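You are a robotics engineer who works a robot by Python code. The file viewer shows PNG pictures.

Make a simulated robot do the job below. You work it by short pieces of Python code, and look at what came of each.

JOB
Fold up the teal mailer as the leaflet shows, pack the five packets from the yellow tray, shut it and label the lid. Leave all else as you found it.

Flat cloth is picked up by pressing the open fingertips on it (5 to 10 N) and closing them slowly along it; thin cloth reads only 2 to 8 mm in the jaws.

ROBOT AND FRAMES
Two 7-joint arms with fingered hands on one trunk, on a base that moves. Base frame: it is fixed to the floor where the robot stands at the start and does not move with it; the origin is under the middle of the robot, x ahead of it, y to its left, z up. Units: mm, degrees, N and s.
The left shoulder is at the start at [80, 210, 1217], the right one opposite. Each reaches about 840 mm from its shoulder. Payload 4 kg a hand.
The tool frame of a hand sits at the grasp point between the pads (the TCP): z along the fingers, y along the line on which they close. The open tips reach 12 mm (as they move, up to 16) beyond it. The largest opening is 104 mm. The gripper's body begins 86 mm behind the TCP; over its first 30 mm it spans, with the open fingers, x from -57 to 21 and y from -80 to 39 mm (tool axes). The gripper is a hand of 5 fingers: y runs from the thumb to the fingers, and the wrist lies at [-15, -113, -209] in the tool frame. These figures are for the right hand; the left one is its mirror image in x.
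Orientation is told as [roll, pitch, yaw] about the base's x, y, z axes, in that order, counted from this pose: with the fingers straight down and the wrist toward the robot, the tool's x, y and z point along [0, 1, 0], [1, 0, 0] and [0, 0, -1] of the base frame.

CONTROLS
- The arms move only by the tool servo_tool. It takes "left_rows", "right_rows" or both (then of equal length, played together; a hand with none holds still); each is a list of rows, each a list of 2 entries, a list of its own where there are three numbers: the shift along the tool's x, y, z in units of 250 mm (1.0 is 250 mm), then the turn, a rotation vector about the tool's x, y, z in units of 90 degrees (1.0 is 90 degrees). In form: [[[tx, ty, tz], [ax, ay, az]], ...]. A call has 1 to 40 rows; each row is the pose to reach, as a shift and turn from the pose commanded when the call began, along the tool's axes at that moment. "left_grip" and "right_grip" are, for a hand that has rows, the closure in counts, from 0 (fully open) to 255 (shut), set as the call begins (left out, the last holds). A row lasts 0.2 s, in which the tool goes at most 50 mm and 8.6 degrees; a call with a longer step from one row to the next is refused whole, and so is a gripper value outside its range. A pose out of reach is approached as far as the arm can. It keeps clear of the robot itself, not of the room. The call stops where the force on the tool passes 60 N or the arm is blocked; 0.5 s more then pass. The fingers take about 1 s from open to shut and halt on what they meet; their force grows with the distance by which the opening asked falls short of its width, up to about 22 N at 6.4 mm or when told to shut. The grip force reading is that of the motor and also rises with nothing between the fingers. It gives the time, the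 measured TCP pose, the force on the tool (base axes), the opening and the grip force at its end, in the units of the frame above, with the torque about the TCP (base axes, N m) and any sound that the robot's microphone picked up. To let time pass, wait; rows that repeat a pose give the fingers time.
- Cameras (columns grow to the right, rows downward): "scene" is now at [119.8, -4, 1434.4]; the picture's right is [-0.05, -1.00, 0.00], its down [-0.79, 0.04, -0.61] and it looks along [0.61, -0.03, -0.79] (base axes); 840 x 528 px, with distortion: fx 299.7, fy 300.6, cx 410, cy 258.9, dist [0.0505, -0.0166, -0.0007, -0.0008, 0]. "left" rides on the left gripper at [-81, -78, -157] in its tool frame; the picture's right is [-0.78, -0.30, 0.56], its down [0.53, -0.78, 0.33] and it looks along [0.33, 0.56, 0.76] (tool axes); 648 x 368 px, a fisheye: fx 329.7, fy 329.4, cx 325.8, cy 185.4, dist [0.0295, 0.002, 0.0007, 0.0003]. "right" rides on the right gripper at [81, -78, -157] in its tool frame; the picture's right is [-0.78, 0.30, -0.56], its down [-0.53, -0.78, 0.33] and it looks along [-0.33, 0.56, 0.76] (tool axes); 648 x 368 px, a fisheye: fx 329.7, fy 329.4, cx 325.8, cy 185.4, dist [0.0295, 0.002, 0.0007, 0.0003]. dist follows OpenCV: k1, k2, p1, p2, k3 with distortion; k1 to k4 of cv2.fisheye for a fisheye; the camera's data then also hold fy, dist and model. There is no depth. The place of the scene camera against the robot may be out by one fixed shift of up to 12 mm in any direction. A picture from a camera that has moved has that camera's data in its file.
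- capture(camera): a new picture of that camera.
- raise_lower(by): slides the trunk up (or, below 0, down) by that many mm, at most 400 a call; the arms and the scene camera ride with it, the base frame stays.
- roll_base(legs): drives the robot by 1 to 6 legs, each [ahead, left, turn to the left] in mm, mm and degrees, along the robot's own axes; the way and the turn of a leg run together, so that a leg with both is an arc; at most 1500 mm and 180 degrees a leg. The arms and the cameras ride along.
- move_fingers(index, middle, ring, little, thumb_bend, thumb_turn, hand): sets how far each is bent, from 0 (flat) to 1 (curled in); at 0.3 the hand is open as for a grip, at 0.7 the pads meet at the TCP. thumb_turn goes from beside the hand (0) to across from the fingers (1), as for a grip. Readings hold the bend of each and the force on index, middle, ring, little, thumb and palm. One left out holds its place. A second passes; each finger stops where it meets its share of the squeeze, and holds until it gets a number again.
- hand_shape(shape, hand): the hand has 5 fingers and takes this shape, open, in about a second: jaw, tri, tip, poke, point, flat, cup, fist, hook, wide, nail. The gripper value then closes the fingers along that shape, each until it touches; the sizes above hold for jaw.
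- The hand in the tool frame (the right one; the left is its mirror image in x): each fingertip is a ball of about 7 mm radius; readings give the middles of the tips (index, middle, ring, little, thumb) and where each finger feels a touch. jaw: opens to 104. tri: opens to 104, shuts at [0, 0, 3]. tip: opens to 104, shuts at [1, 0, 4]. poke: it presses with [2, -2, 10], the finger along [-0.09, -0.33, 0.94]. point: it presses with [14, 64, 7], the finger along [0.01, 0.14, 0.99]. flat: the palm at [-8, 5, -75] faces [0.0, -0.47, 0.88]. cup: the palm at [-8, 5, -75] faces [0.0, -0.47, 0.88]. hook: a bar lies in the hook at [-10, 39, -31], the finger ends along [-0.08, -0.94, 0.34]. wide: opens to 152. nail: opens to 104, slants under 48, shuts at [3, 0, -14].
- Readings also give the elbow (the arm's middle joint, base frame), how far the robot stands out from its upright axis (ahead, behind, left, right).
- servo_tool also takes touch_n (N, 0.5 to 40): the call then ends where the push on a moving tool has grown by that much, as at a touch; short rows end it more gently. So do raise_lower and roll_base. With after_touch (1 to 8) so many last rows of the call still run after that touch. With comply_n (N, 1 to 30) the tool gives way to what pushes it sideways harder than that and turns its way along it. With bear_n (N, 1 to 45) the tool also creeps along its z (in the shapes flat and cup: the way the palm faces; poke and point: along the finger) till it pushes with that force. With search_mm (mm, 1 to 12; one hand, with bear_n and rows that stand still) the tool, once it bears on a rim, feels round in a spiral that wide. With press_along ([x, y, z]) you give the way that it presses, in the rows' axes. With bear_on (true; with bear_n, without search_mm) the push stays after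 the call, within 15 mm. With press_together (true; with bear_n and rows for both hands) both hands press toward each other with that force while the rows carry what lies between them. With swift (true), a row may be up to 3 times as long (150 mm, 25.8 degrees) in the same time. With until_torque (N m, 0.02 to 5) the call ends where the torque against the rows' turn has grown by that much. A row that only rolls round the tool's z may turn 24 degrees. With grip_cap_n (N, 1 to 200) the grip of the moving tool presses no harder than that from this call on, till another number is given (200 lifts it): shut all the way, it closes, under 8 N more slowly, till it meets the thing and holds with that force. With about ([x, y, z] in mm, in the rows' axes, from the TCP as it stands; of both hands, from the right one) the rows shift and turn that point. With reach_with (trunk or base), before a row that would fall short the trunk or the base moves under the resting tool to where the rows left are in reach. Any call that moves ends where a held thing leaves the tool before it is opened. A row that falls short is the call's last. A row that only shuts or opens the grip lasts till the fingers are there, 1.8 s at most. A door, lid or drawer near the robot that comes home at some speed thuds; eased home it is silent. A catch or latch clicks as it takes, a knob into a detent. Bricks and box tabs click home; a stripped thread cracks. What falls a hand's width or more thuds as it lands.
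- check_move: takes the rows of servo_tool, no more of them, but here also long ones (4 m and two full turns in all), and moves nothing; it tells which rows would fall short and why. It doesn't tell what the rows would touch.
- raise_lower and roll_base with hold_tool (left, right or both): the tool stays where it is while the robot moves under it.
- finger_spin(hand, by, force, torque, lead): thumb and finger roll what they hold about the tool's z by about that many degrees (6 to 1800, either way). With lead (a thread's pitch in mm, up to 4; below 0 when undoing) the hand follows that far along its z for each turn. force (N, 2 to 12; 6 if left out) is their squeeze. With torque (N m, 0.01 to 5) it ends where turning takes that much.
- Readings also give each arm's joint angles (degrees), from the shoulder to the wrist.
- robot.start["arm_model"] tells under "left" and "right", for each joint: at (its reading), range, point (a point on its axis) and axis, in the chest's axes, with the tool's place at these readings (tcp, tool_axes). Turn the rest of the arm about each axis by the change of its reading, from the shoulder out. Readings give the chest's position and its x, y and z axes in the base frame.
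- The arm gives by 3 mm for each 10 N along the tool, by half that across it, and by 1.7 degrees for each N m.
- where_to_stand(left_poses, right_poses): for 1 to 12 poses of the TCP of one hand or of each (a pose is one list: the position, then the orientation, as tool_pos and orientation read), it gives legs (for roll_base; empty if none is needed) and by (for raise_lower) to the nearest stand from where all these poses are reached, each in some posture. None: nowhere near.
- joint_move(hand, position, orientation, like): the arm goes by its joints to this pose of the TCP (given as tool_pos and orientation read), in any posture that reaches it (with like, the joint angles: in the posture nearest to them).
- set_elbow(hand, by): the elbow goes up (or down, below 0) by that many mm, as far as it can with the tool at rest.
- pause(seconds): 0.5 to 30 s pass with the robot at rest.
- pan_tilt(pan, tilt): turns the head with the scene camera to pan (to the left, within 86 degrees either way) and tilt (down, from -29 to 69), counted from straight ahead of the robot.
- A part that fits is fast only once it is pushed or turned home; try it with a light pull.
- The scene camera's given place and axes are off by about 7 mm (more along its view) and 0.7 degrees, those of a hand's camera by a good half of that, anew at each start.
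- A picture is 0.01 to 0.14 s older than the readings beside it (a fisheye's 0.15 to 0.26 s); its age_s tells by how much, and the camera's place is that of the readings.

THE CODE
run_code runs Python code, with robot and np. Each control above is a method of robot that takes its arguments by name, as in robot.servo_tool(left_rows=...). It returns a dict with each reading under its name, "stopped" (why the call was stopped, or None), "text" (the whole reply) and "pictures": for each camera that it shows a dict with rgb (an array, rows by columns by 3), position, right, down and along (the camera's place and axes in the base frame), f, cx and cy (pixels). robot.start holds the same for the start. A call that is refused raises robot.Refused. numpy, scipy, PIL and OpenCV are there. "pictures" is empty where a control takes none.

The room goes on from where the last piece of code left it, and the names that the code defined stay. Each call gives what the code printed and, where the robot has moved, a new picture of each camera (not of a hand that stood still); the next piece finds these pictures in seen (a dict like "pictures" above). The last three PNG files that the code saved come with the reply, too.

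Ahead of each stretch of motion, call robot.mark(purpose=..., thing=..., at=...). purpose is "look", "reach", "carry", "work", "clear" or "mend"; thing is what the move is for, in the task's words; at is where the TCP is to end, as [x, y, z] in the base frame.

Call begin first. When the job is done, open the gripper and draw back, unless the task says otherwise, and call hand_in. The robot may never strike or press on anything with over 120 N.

Request:
begin()

```text
The code runs in /workdir/runs/start0.
time_s: 0.0
left_tool_pos: [417.9, 206.9, 996.1]
left_orientation: [0.0, 0.1, -0.1]
left_force: [0.7, 0.1, -0.7]
left_torque: [0.01, 0.04, 0.0]
left_finger_gap: 103.4
left_grasp_force: 0.1
left_shape: jaw
left_bend: [0.3, 0.3, 0.3, 0.3, 0.3, 0.97]
left_finger forces: [0.0, 0.1, 0.0, 0.0, 0.0, 0.0]
left_fingertips: [[-6.0, 58.6, 2.9], [10.8, 59.3, 4.4], [28.7, 60.4, -0.3], [42.5, 57.3, -19.2], [-0.4, -59.2, 2.0]]
left_joint angles: [1.8, 22.9, 1.4, 128.7, 1.6, -114.6, -2.1]
left_elbow: [179.2, 212.7, 931.5]
right_tool_pos: [463.2, -123.1, 971.8]
right_orientation: [0.0, 0.1, 0.0]
right_force: [-1.0, 0.2, -0.2]
right_torque: [0.0, 0.01, -0.02]
right_finger_gap: 103.3
right_grasp_force: 0.0
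right_shape: jaw
right_bend: [0.3, 0.3, 0.3, 0.3, 0.3, 0.97]
right_finger forces: [0.1, 0.0, 0.1, 0.1, 0.0, 0.1]
right_fingertips: [[5.8, 57.0, 3.4], [-11.3, 59.6, 4.1], [-28.1, 59.5, -0.6], [-42.7, 57.3, -18.0], [-0.3, -60.1, 1.6]]
right_joint angles: [-20.5, 24.6, 6.6, 116.8, -11.2, -104.5, 7.2]
right_elbow: [179.5, -172.2, 939.8]
trunk travel left (down, up): [-592.0, 248.0]
robot x, y, heading: [1.8, -0.2, 0.1]
stands out: [541.0, 270.0, 277.0, 293.0]
chest position: [2.4, 0.3, 1216.6]
chest axes: [[1.0, 0.0, -0.0021], [0.0, 1.0, -0.0002], [0.0021, 0.0002, 1.0]]
head pan, tilt: [-2.9, 52.5]
at 0 s; pictures: scene, right, left
```

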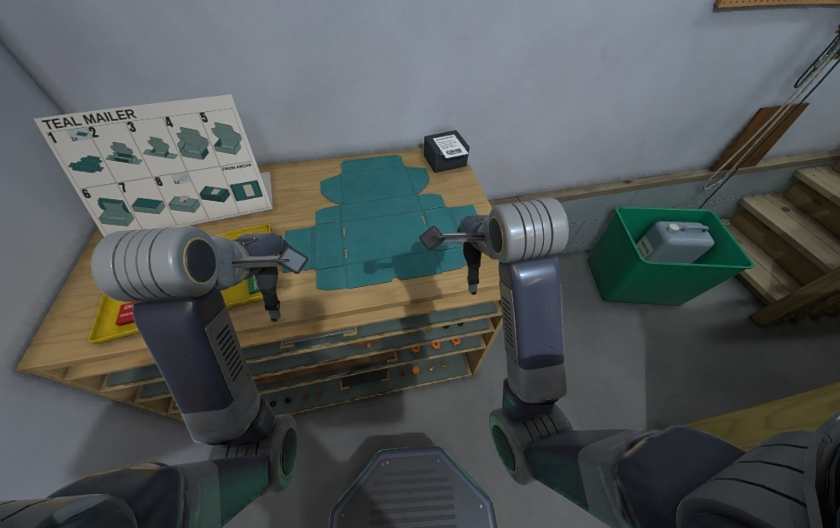

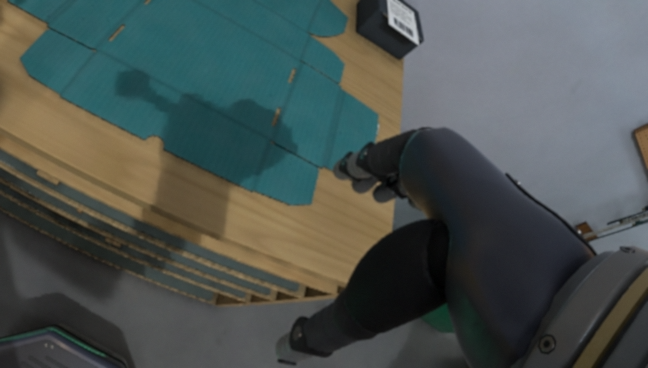

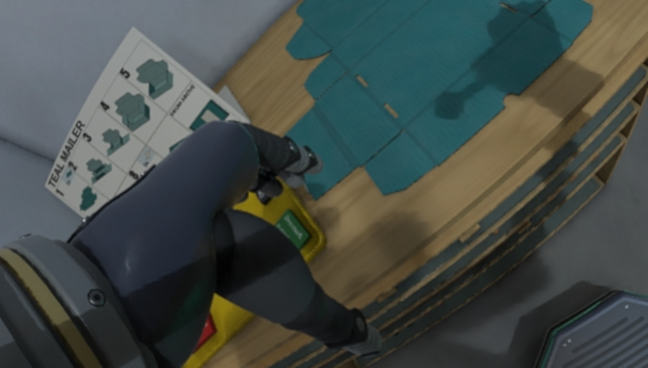

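```python
from PIL import Image
import cv2, json
print(robot.start.keys())
P=robot.start['pictures']
for k,v in P.items(): print(k,{a:b for a,b in v.items() if a!='rgb'})
print(robot.start['arm_model'])
def crop(pic,box,s,name):
    im=Image.fromarray(pic['rgb'] if isinstance(pic,dict) else pic).crop(box)
    im=im.resize((int(im.width*s),int(im.height*s)),Image.LANCZOS); im.save(name)
crop(P['scene'],(25,85,285,245),5,'a.png')
crop(P['scene'],(260,120,520,320),5,'b.png')
crop(P['left'],(30,10,260,230),5,'c.png')
```

```text
dict_keys(['stopped', 'text', 'time_s', 'left_tool_pos', 'left_orientation', 'left_force', 'left_torque', 'left_finger_gap', 'left_grasp_force', 'left_shape', 'left_bend', 'left_finger forces', 'left_fingertips', 'left_joint angles', 'left_elbow', 'right_tool_pos', 'right_orientation', 'right_force', 'right_torque', 'right_finger_gap', 'right_grasp_force', 'right_shape', 'right_bend', 'right_finger forces', 'right_fingertips', 'right_joint angles', 'right_elbow', 'trunk travel left (down, up)', 'robot x, y, heading', 'stands out', 'chest position', 'chest axes', 'head pan, tilt', 'pictures', 'arm_model'])
scene {'position': array([ 119.8,   -4. , 1434.4]), 'right': array([-5.020e-02, -9.987e-01,  4.000e-04]), 'down': array([-0.7934,  0.0396, -0.6074]), 'along': array([ 0.6066, -0.0308, -0.7944]), 'f': 299.7, 'cx': 410.0, 'cy': 258.9, 'fy': 300.6, 'dist': array([ 0.0505, -0.0166, -0.0007, -0.0008,  0.    ]), 'model': 'radial', 'age_s': 0.12}
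right {'position': array([ 385.8,  -42. , 1131.3]), 'right': array([ 0.2984, -0.7749,  0.5571]), 'down': array([-0.7766, -0.5366, -0.3303]), 'along': array([ 0.5549, -0.334 , -0.7619]), 'f': 329.7, 'cx': 325.8, 'cy': 185.4, 'fy': 329.4, 'dist': array([0.0295, 0.002 , 0.0007, 0.0003]), 'model': 'fisheye', 'age_s': 0.163}
left {'position': array([ 340.7,  125.7, 1153.8]), 'right': array([-0.2975, -0.7752, -0.5572]), 'down': array([-0.777 ,  0.5358, -0.3304]), 'along': array([ 0.5547,  0.3347, -0.7617]), 'f': 329.7, 'cx': 325.8, 'cy': 185.4, 'fy': 329.4, 'dist': array([0.0295, 0.002 , 0.0007, 0.0003]), 'model': 'fisheye', 'age_s': 0.185}
{'left': {'at': [1.8, 22.92, 1.38, 128.71, 1.56, -114.6, -2.12], 'range': [[-107.0, 107.0], [-66.0, 124.0], [-147.0, 147.0], [2.0, 147.0], [-164.0, 164.0], [-115.0, 115.0], [-172.0, 172.0]], 'point': [[77.3, 209.7, 70.3], [77.4, 209.7, 0.3], [112.7, 210.8, -82.5], [176.4, 212.4, -283.6], [204.2, 214.7, -189.6], [300.5, 221.6, -9.9], [342.8, 221.6, -65.6]], 'axis': [[-0.0021, -0.0002, 1.0], [0.0314, -0.9995, -0.0002], [-0.3912, -0.0125, 0.9202], [0.0535, -0.9985, 0.0092], [-0.4723, -0.0334, -0.8808], [0.0295, -0.9993, 0.0221], [-0.6044, -0.0002, 0.7967]], 'slides': [False, False, False, False, False, False, False], 'tcp': [414.7, 206.6, -218.7], 'tool_axes': [[0.0, 1.0, 0.0003], [1.0, 0.0, 0.0032], [0.0032, 0.0003, -1.0]]}, 'right': {'at': [-20.49, 24.56, 6.56, 116.83, -11.23, -104.53, 7.2], 'range': [[-107.0, 107.0], [-66.0, 124.0], [-147.0, 147.0], [2.0, 147.0], [-164.0, 164.0], [-115.0, 115.0], [-172.0, 172.0]], 'point': [[77.3, -210.3, 70.2], [77.4, -210.3, 0.2], [112.6, -197.2, -81.6], [177.1, -170.8, -280.7], [221.0, -163.7, -193.3], [346.2, -139.0, -34.2], [388.5, -138.9, -89.9]], 'axis': [[0.0021, 0.0002, -1.0], [0.3501, -0.9367, 0.0005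], [0.3912, 0.1457, -0.9087], [0.2506, -0.9669, -0.0472], [0.6137, 0.121, 0.7802], [0.1, -0.9921, 0.0752], [0.6042, 0.0005, -0.7968]], 'slides': [False, False, False, False, False, False, False], 'tcp': [460.3, -123.8, -243.0], 'tool_axes': [[-0.0001, 1.0, 0.0006], [1.0, 0.0001, 0.003], [0.003, 0.0006, -1.0]]}}
at 0 s; pictures: a.png, b.png, c.png
```

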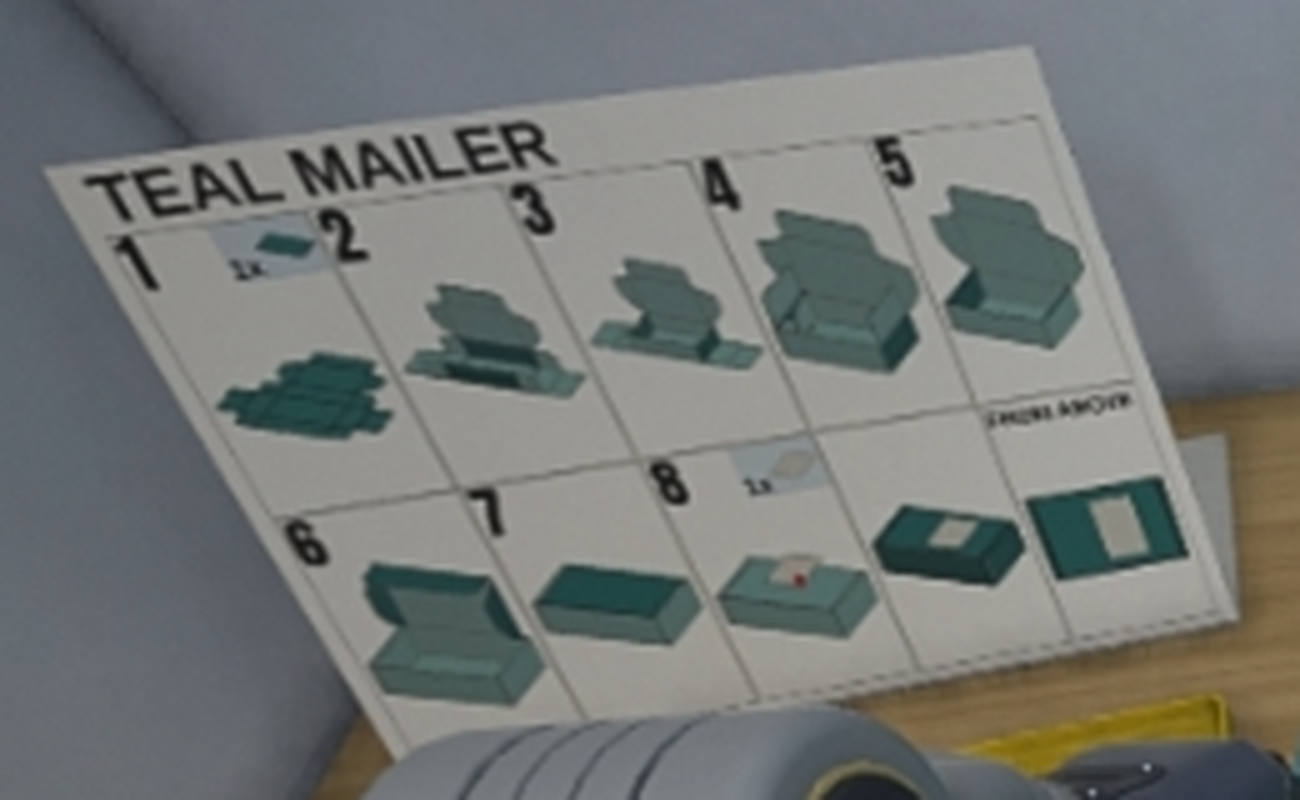

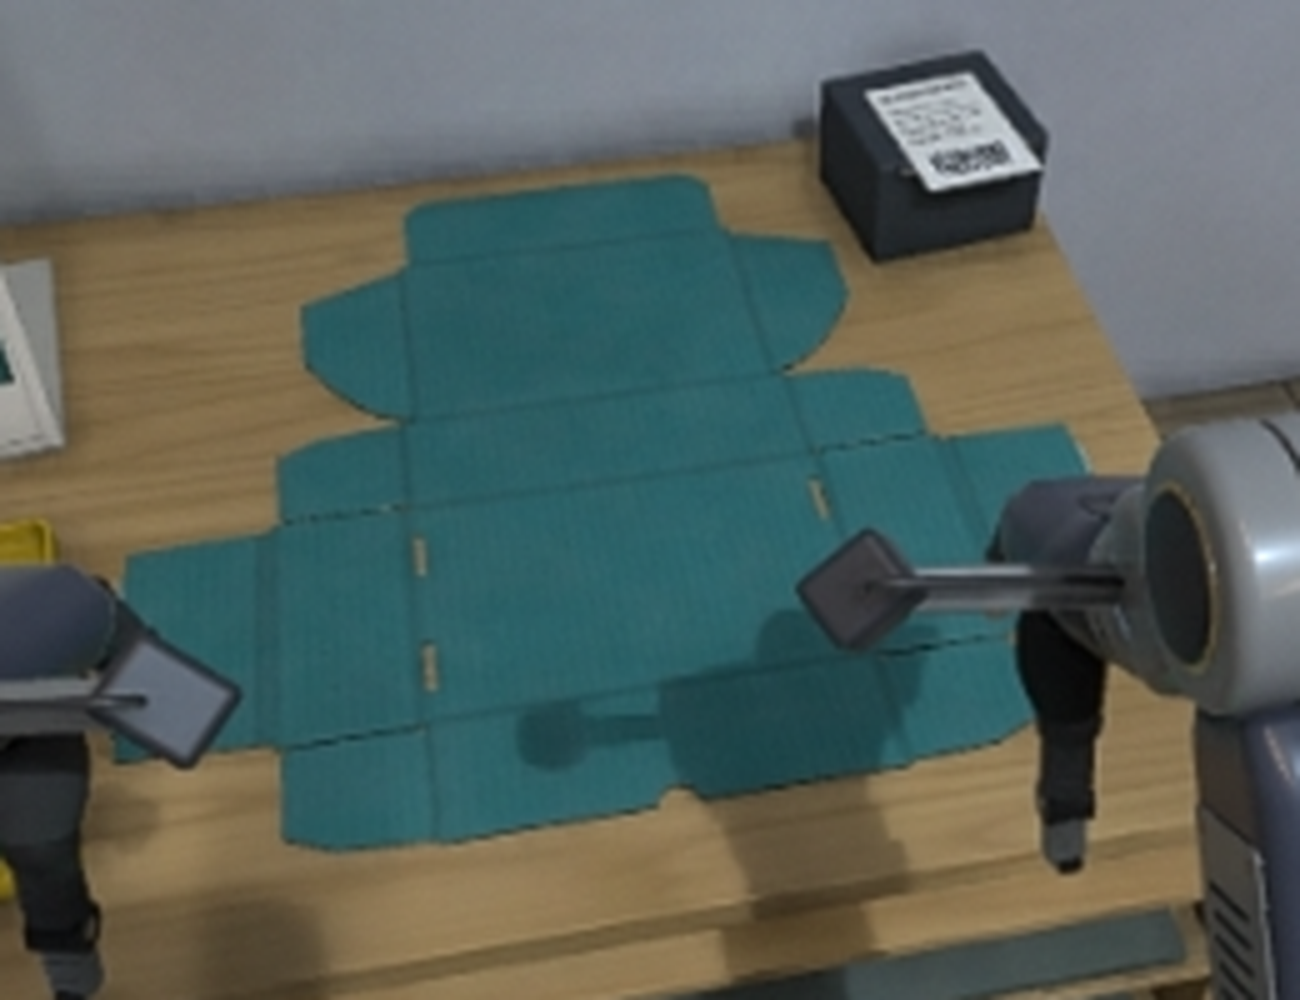

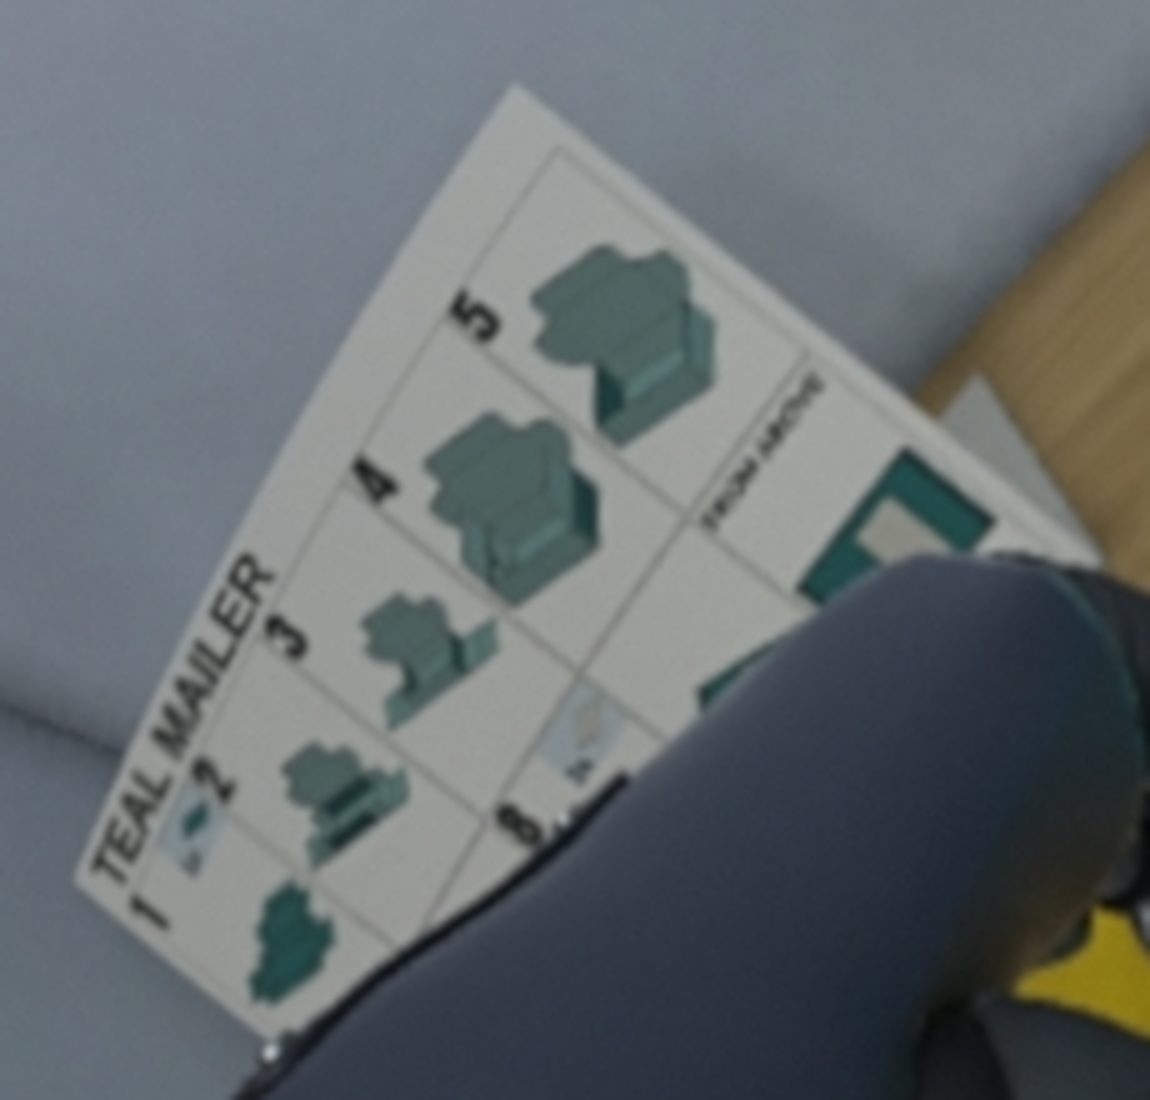

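```python
from scipy.spatial.transform import Rotation as Rot
from scipy.optimize import least_squares
def Kof(p): return np.array([[p['f'],0,p['cx']],[0,p['fy'],p['cy']],[0,0,1.]])
def Rof(p): return np.stack([p['right'],p['down'],p['along']],1)
def ray(p,uv):
    uv=np.array(uv,float).reshape(-1,1,2)
    if p['model']=='fisheye': n=cv2.fisheye.undistortPoints(uv,Kof(p),np.array(p['dist'],float))
    else: n=cv2.undistortPointsIter(uv,Kof(p),np.array(p['dist'],float),None,None,(3,100,1e-9))
    n=n.reshape(-1,2); d=np.c_[n,np.ones(len(n))]@Rof(p).T
    return d/np.linalg.norm(d,axis=1,keepdims=True)
def proj(p,X):
    X=np.array(X,float).reshape(-1,3); c=(X-p['position'])@Rof(p)
    if p['model']=='fisheye':
        r=np.hypot(c[:,0],c[:,1])+1e-12; th=np.arctan2(r,c[:,2]); k=p['dist']
        td=th*(1+k[0]*th**2+k[1]*th**4+k[2]*th**6+k[3]*th**8)
        return np.c_[p['cx']+p['f']*td*c[:,0]/r,p['cy']+p['fy']*td*c[:,1]/r]
    x=c[:,0]/c[:,2];y=c[:,1]/c[:,2];k1,k2,p1,p2,k3=p['dist'];r2=x*x+y*y
    f=1+k1*r2+k2*r2**2+k3*r2**3
    return np.c_[p['cx']+p['f']*(x*f+2*p1*x*y+p2*(r2+2*x*x)),p['cy']+p['fy']*(y*f+p1*(r2+2*y*y)+2*p2*x*y)]
def onz(p,uv,z):
    d=ray(p,uv); t=(z-p['position'][2])/d[:,2]; return p['position']+d*t[:,None]
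def tri(obs):
    A=np.zeros((3,3));b=np.zeros(3)
    for p,uv in obs:
        d=ray(p,uv)[0];M=np.eye(3)-np.outer(d,d);A+=M;b+=M@p['position']
    X=np.linalg.solve(A,b)
    return X,[np.round(proj(p,X)[0]-uv,1) for p,uv in obs]
np.set_printoptions(precision=1,suppress=True,linewidth=160)
crop(P['right'],(0,0,440,230),3.5,'a.png')
crop(P['left'],(260,0,620,230),4,'b.png')
```

```text
at 0 s; pictures: a.png, b.png
```

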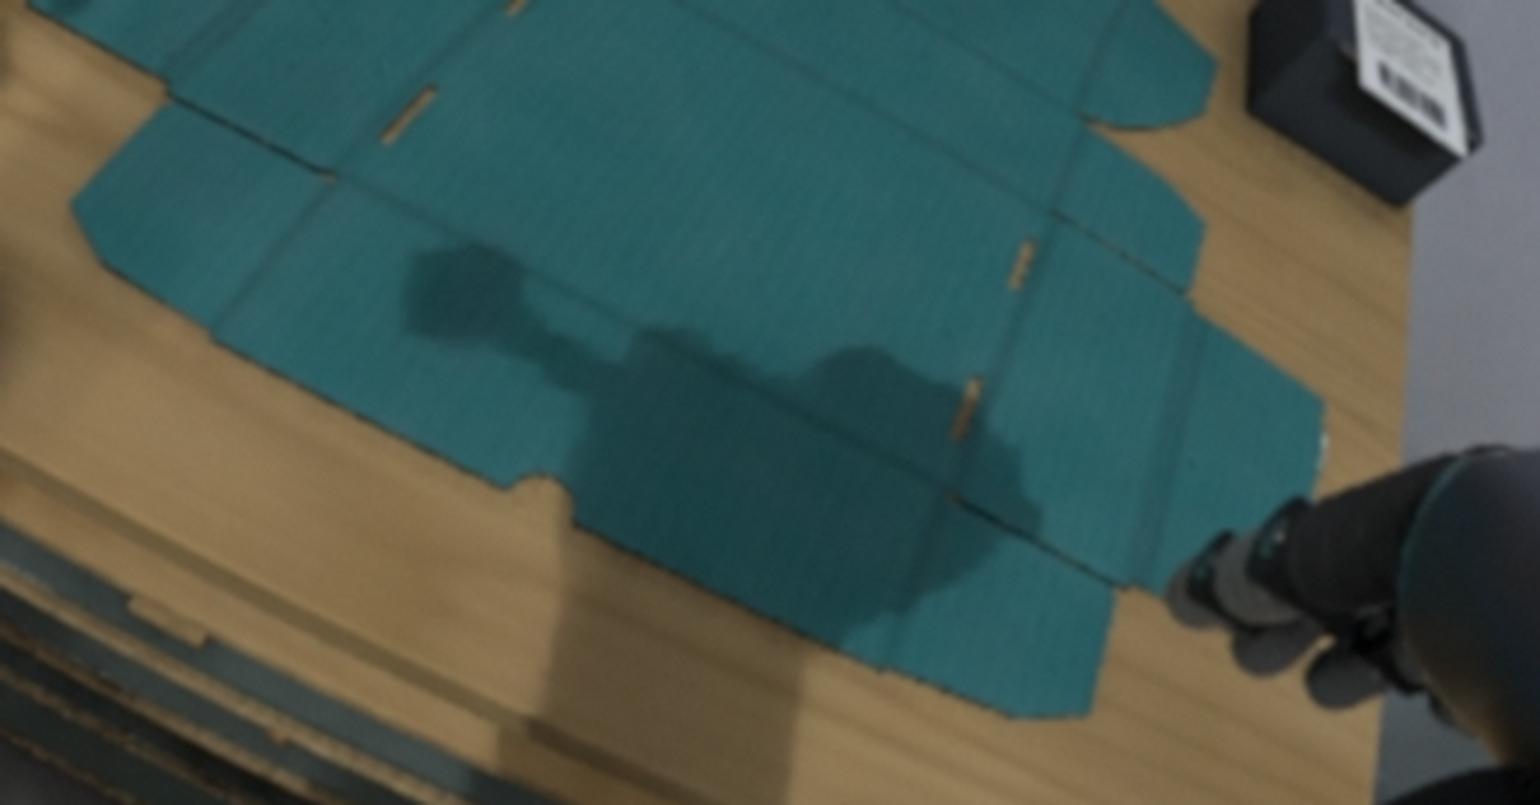

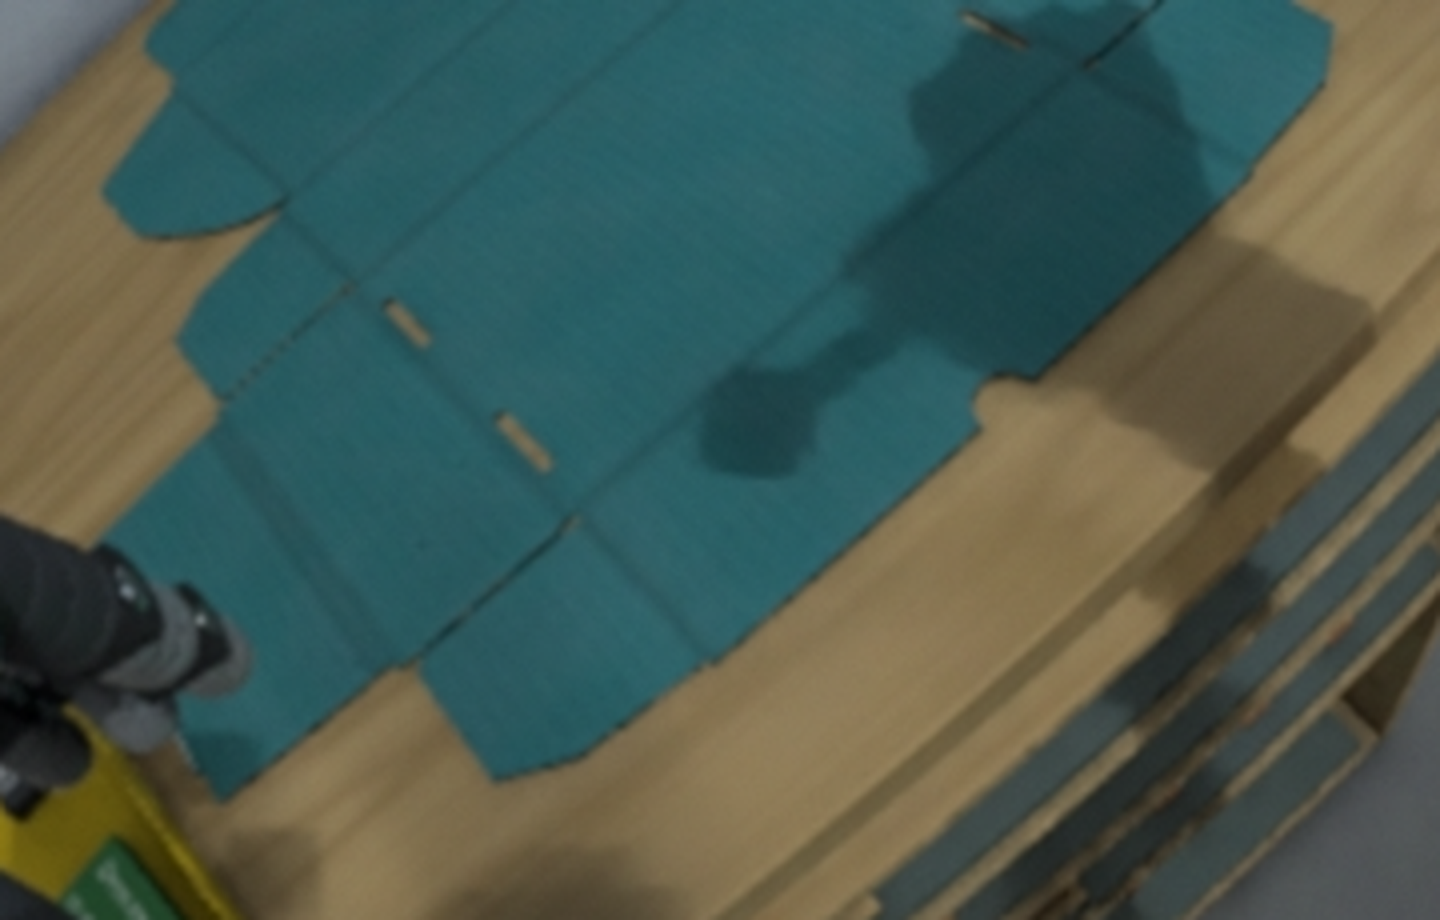

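```python
S=lambda x,y:(260+x/5-0.5,120+y/5-0.5)
Rr=lambda x,y:(x/3.5-0.5,y/3.5-0.5)
L=lambda x,y:(260+x/4-0.5,y/4-0.5)
pts={
'slotLF':[('scene',S(431,668)),('right',Rr(410,116)),('left',L(526,442))],
'slotLB':[('scene',S(421,556)),('left',L(408,324))],
'slotRB':[('scene',S(820,498)),('right',Rr(1022,265))],
'slotRF':[('right',Rr(966,408)),('left',L(995,30))],
'cornLF':[('scene',S(424,726)),('right',Rr(330,177)),('left',L(574,520))],
'cornRF':[('scene',S(882,655)),('right',Rr(955,498)),('left',L(1090,66))],
'notchL':[('scene',S(660,805)),('right',Rr(507,489)),('left',L(982,430))],
'notchR':[('scene',S(703,798)),('right',Rr(575,524)),('left',L(1036,379))],
'earLF':[('scene',S(283,838)),('right',Rr(71,206)),('left',L(496,782))],
'earRB':[('scene',S(908,377)),('right',Rr(1205,226))],
'earLB':[('scene',S(277,459)),('left',L(177,342))],
'dustL':[('scene',S(301,308)),('left',L(102,190))],
'dustR':[('scene',S(832,241)),('right',Rr(1216,64))],
'labelFR':[('scene',S(1042,168)),('right',Rr(1467,156))],
'labelFL':[('scene',S(929,192)),('right',Rr(1360,78))],
'blkFR':[('scene',S(1033,229)),('right',Rr(1402,208))],
'blkFL':[('scene',S(875,262)),('right',Rr(1248,108))],
}
for k,o in pts.items():
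    X,e=tri([(P[c],uv) for c,uv in o]); print(k,X,e)
    if len(o)==3: print('    hands only',tri([(P[c],uv) for c,uv in o[1:]]))
```

```text
slotLF [633.8 145.9 803.9] [array([-1.1, -1.3]), array([0.3, 0.6]), array([2.5, 1. ])]
    hands only (array([636.3, 147.8, 803.6]), [array([ 0.5, -1.1]), array([0.7, 0.7])])
slotLB [717.3 158.  802.5] [array([-0.9, -1.2]), array([2.6, 1. ])]
slotRB [684.5 -67.3 865.3] [array([-0.5,  0.2]), array([1. , 0.3])]
slotRF [671.2 -83.3 803.2] [array([ 0.1, -0.3]), array([0.2, 0.2])]
cornLF [593.7 146.4 805.5] [array([-1.3, -1.2]), array([0.7, 0.5]), array([2.7, 1.2])]
    hands only (array([595.4, 148.3, 805.9]), [array([ 0.6, -1.4]), array([0.9, 0.9])])
cornRF [638.3 -99.9 794.1] [array([-0.7, -1.2]), array([0.6, 1.7]), array([0.8, 1.2])]
    hands only (array([636. , -97.2, 799.8]), [array([ 0. , -0.1]), array([0.1, 0.1])])
notchL [542.7  25.8 797.1] [array([-1.7, -0.8]), array([2.3, 1.5]), array([1.8, 0.9])]
    hands only (array([541.4,  28.1, 802. ]), [array([ 0.3, -0.8]), array([0.5, 0.5])])
notchR [546.    2.5 797.2] [array([-1.1, -0.9]), array([1.8, 1. ]), array([1.5, 1.5])]
    hands only (array([544.6,   4.4, 802.5]), [array([ 0.4, -1. ]), array([0.7, 0.6])])
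earLF [531.  210.1 801.9] [array([-1. , -1.3]), array([0.6, 0.4]), array([2.4, 1.5])]
    hands only (array([532.2, 211.3, 803. ]), [array([ 0.6, -1.4]), array([0.9, 0.9])])
earRB [ 820.8 -130.8  829.2] [array([-1. , -0.2]), array([1.2, 1.4])]
earLB [767.5 238.4 829.8] [array([-0.7, -0.3]), array([ 1.3, -0.2])]
dustL [902.3 241.8 829.8] [array([-0.7, -0.3]), array([ 1. , -0.3])]
dustR [972.2 -97.8 816.6] [array([-0.8,  0.1]), array([1.2, 0.8])]
labelFR [ 938.3 -221.5  890.7] [array([-1.1, -0.4]), array([0.9, 1.7])]
labelFL [ 908.6 -147.3  895.9] [array([-1.1, -0.1]), array([1.3, 1.5])]
blkFR [ 968.5 -231.1  825.3] [array([-1. , -0.4]), array([0.7, 1.5])]
blkFL [ 928.9 -121.7  831.4] [array([-0.8, -0. ]), array([1. , 0.9])]
at 0 s; pictures: none, as the robot has not moved
```

```python
def topview(p,z,x0,x1,y0,y1,s=2,grid=50,name=None):
    xs=np.arange(x1,x0,-1/s); ys=np.arange(y1,y0,-1/s)
    X,Y=np.meshgrid(xs,ys,indexing='ij')
    uv=proj(p,np.c_[X.ravel(),Y.ravel(),np.full(X.size,z)]).astype(np.float32)
    im=cv2.remap(p['rgb'],uv[:,0].reshape(X.shape),uv[:,1].reshape(X.shape),cv2.INTER_CUBIC)
    im=np.clip(im*1.4,0,255).astype(np.uint8).copy()
    if grid:
        for x in range(int(np.ceil(x0/grid))*grid,int(x1),grid):
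            r=int((x1-x)*s); cv2.line(im,(0,r),(12,r),(255,255,0),1); cv2.putText(im,str(x),(14,r+4),0,0.45,(255,255,0),1)
            for y in range(int(np.ceil(y0/grid))*grid,int(y1),grid):
                c=int((y1-y)*s); cv2.drawMarker(im,(c,r),(255,255,0),cv2.MARKER_CROSS,7,1)
        for y in range(int(np.ceil(y0/grid))*grid,int(y1),grid):
            c=int((y1-y)*s); cv2.putText(im,str(y),(c-12,14),0,0.45,(255,255,0),1)
    if name: Image.fromarray(im).save(name)
    return im
_=topview(P['scene'],802,420,1120,-350,450,1.8,name='a.png')
_=topview(P['right'],802,420,1120,-350,450,1.8,name='b.png')
_=topview(P['left'],802,420,1120,-350,450,1.8,name='c.png')
```

```text
at 0 s; pictures: a.png, b.png, c.png
```

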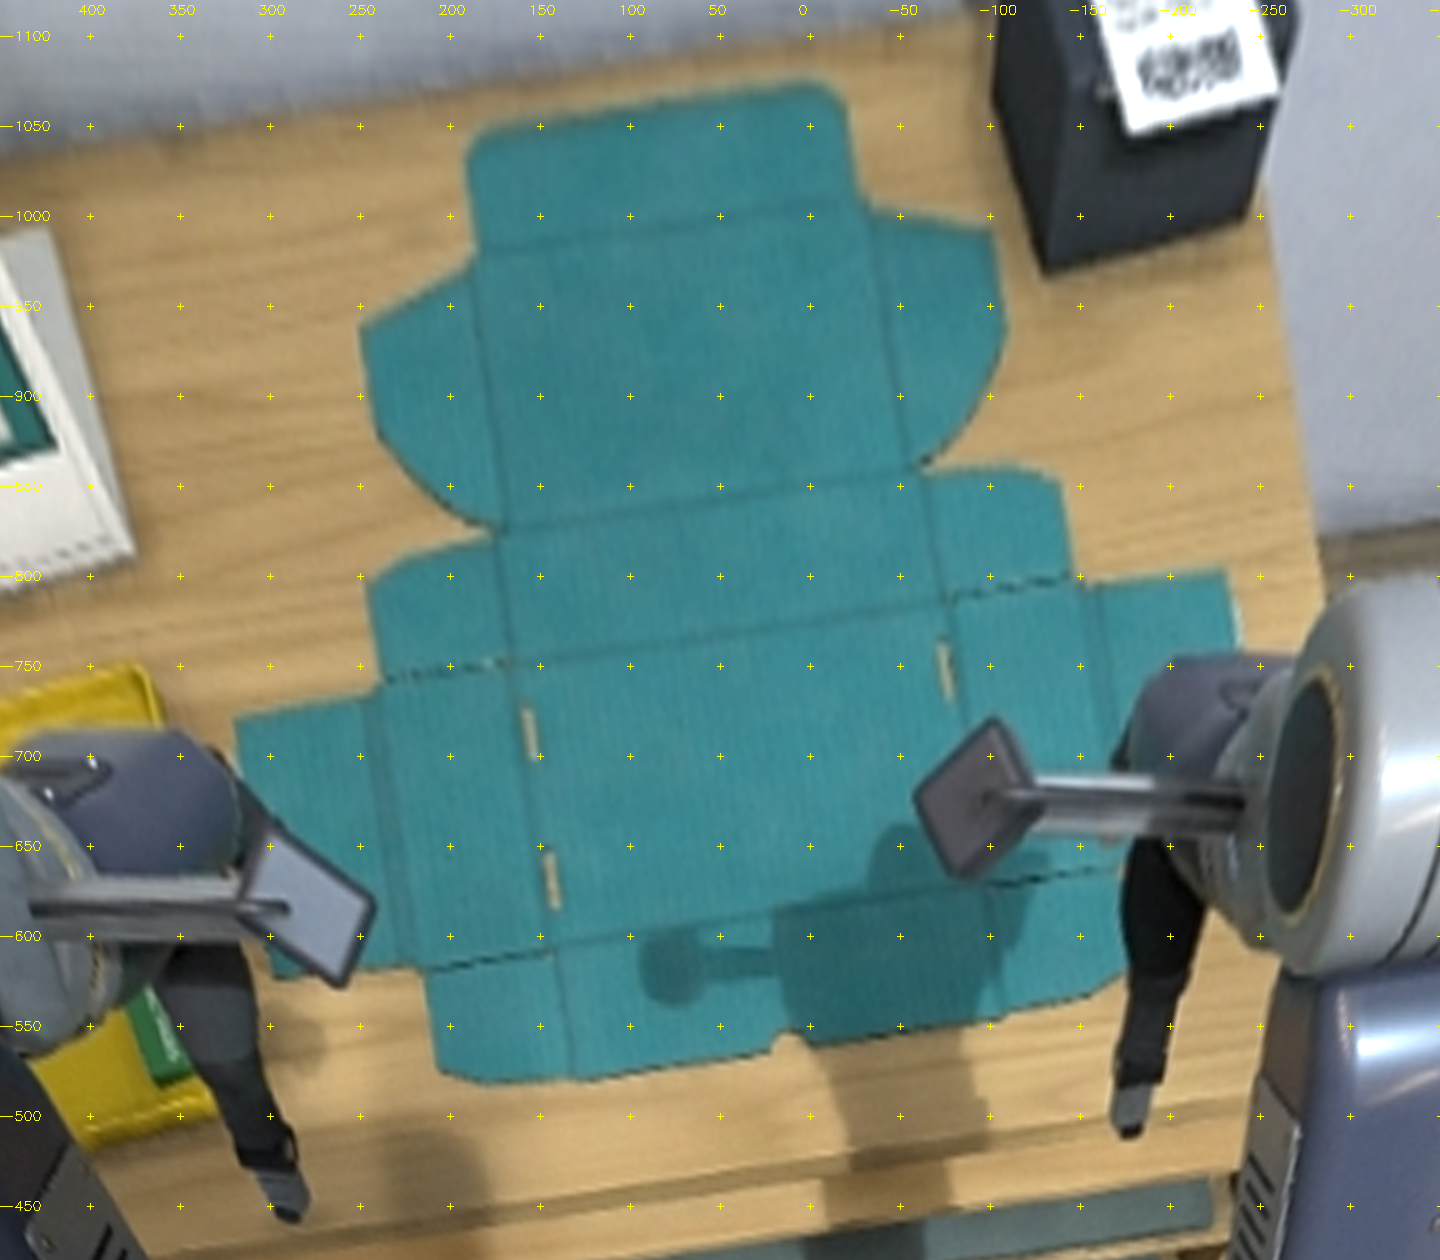

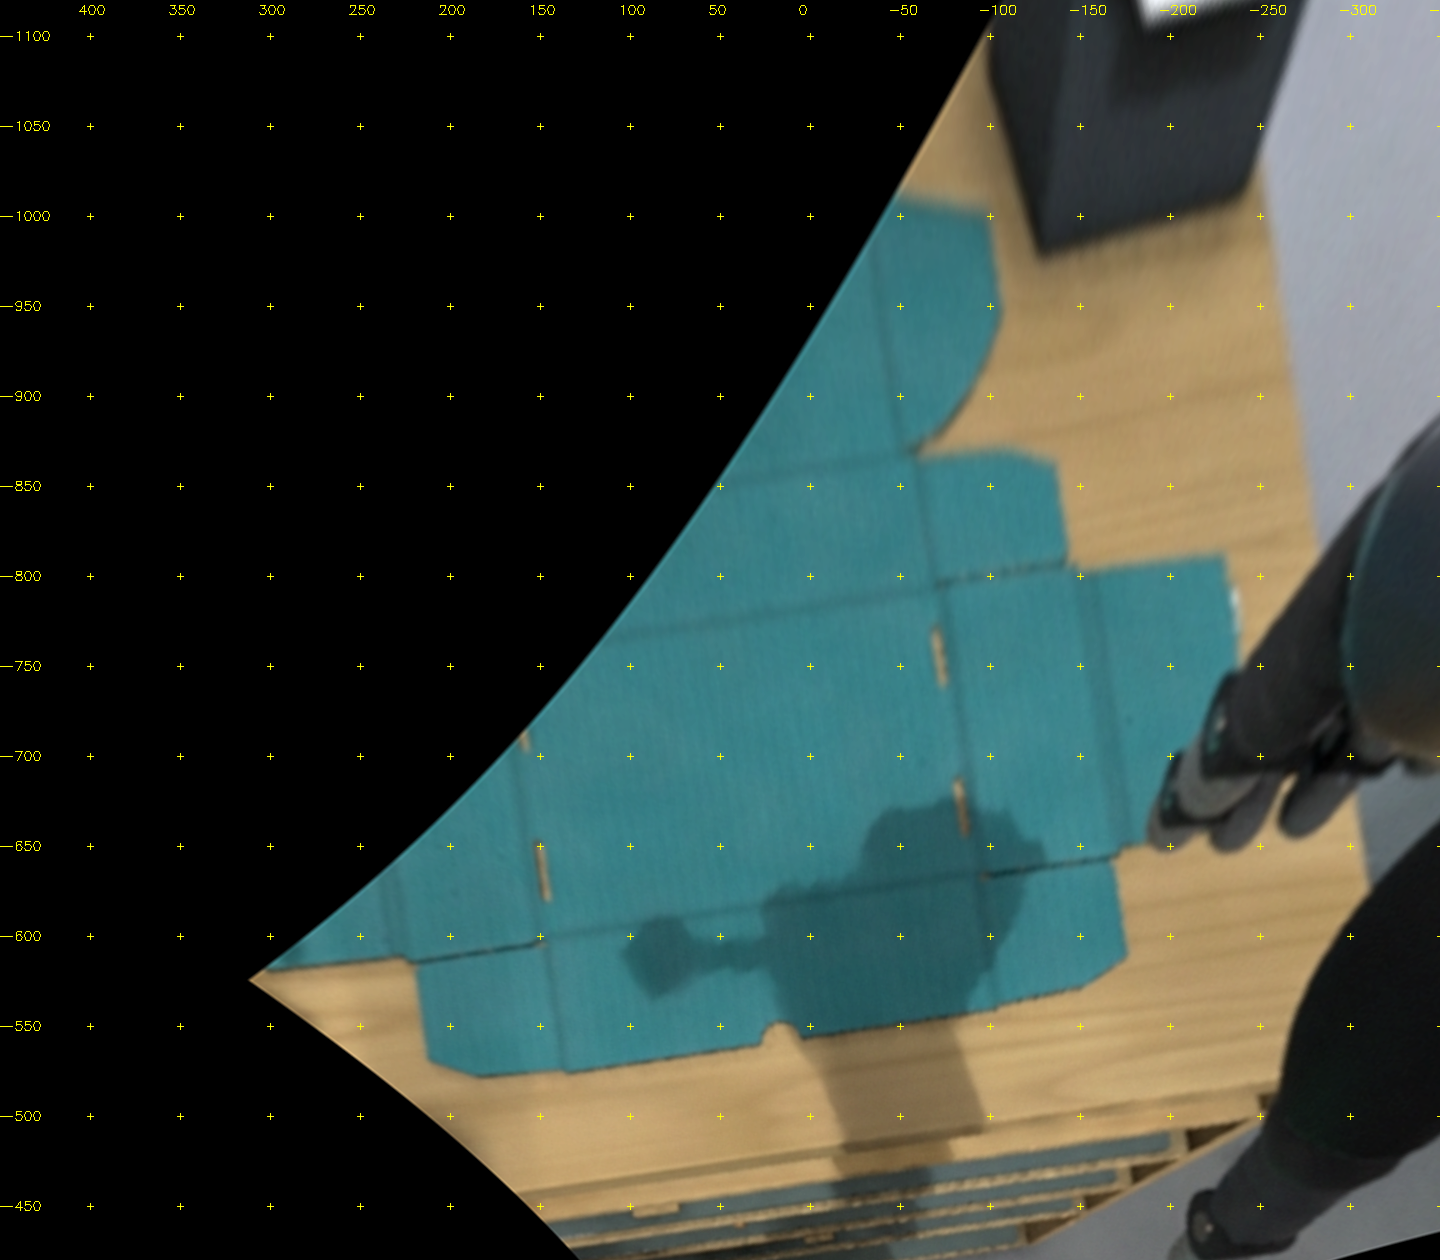

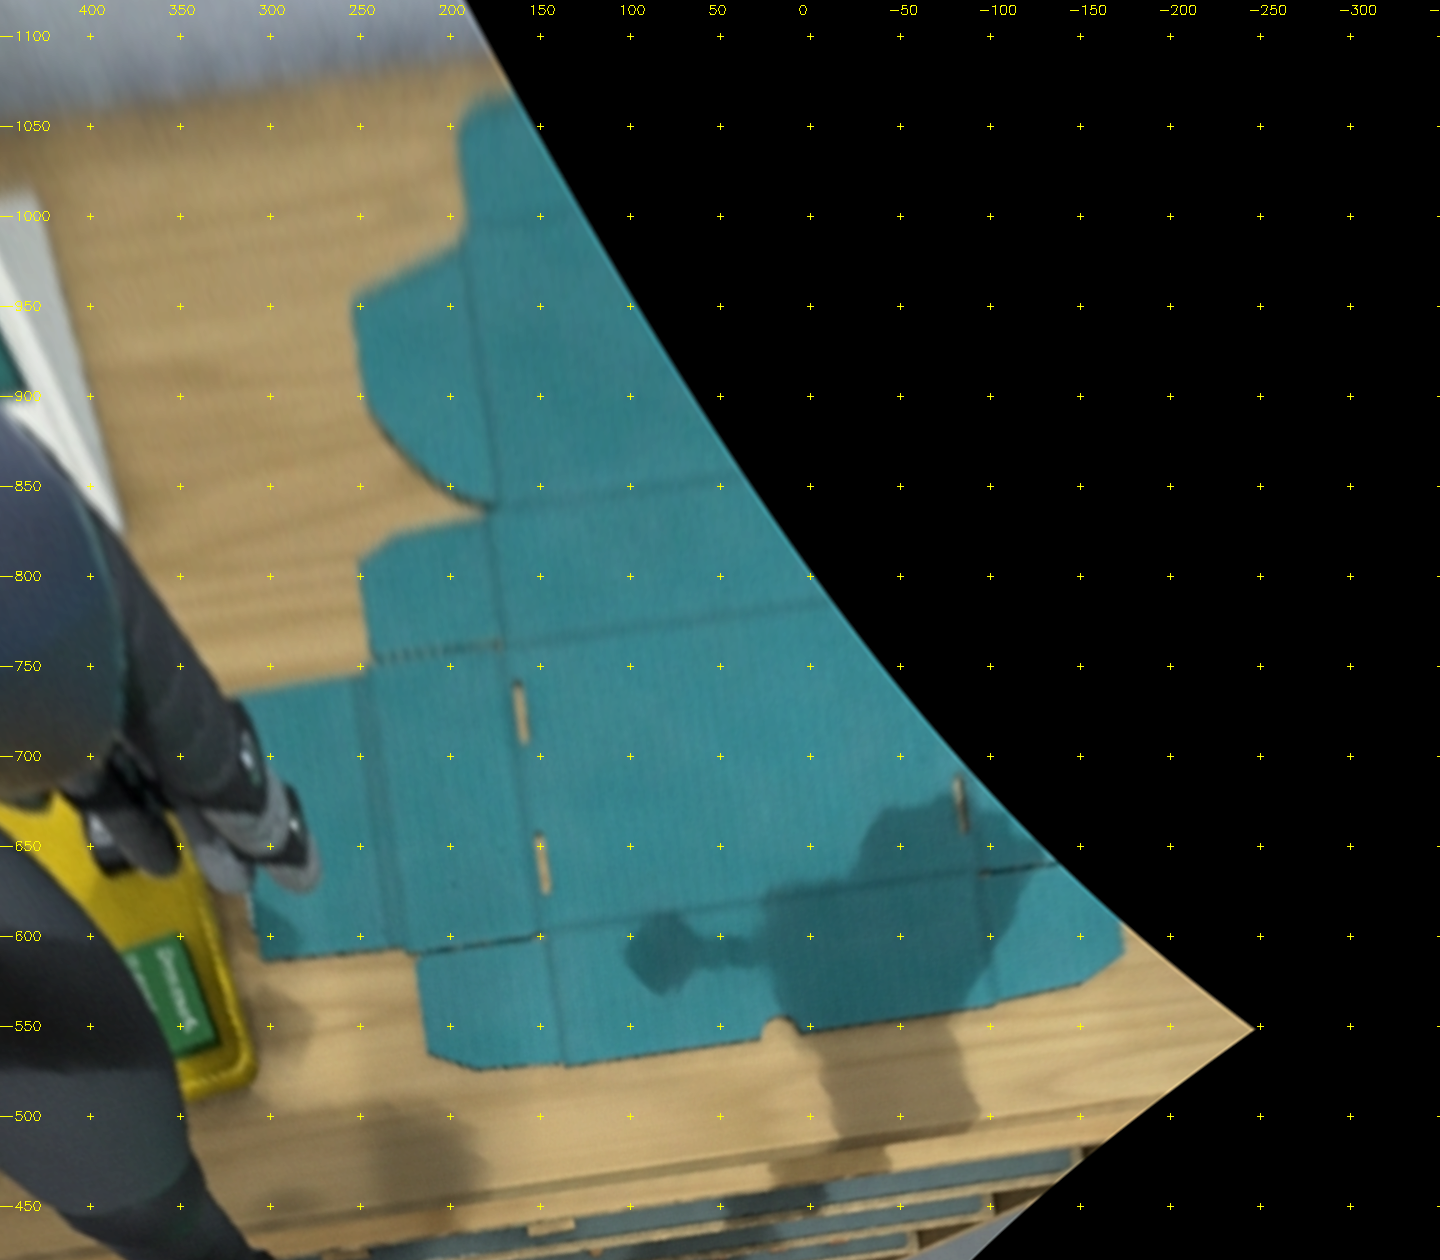

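```python
sc=P['scene']
for z in (200,250,300,350): print('base front',z,onz(sc,[(383,447),(440,447)],z))
print('cab floor',onz(sc,[(472,377),(330,407),(200,425)],0))
print('table corners',onz(sc,[(17,371),(499,300),(463,143),(270,165)],800))
R0=np.array([[0,1,0],[1,0,0],[0,0,-1.]]).T
def Rrpy(o): return Rot.from_euler('xyz',o,degrees=True).as_matrix()@R0
def rpy(R): return Rot.from_matrix(R@R0.T).as_euler('xyz',degrees=True)
AM=robot.start['arm_model']
def fk(h,q,full=False):
    m=AM[h]; R=np.eye(3); t=np.zeros(3); pts=[]
    for i in range(7):
        a=np.array(m['axis'][i]);a=a/np.linalg.norm(a); p=np.array(m['point'][i])
        pts.append(R@p+t)
        Ri=Rot.from_rotvec(a*np.radians(q[i]-m['at'][i])).as_matrix()
        t=R@(p-Ri@p)+t; R=R@Ri
    T=R@np.array(m['tcp'])+t; Rt=R@np.array(m['tool_axes']).T
    return (T,Rt,np.array(pts)) if full else (T,Rt)
def ik(h,p,R,q0,w=0.02):
    m=AM[h]; lo,hi=np.array(m['range']).T
    f=lambda q:np.r_[fk(h,q)[0]-p,300*Rot.from_matrix(fk(h,q)[1]@R.T).as_rotvec(),w*(q-q0)]
    s=least_squares(f,np.clip(q0,lo+.1,hi-.1),bounds=(lo,hi),max_nfev=60)
    return s.x,np.linalg.norm(s.fun[:6])
print(fk('left',AM['left']['at']))
import inspect
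print([a for a in dir(robot) if not a.startswith('_')])
crop(P['right'],(260,90,648,368),3.5,'a.png')
crop(P['scene'],(400,170,600,330),6,'b.png')
crop(P['scene'],(70,200,330,360),5,'c.png')
```

```text
base front 200 [[ 249.    82.4  200. ]
 [ 239.  -115.   200. ]]
base front 250 [[ 243.8   78.9  250. ]
 [ 234.2 -110.5  250. ]]
base front 300 [[ 238.6   75.4  300. ]
 [ 229.3 -106.   300. ]]
base front 350 [[ 233.3   71.9  350. ]
 [ 224.5 -101.5  350. ]]
cab floor [[ 519.1 -310.6    0. ]
 [ 427.8  326.6    0. ]
 [ 393.9  853.2    0. ]]
table corners [[ 360.3  773.5  800. ]
 [ 469.7 -236.   800. ]
 [1136.4 -253.6  800. ]
 [1031.7  430.6  800. ]]
(array([ 414.7,  206.6, -218.7]), array([[ 0.,  1.,  0.],
       [ 1.,  0.,  0.],
       [ 0.,  0., -1.]]))
['Refused', 'start']
at 0 s; pictures: a.png, b.png, c.png
```

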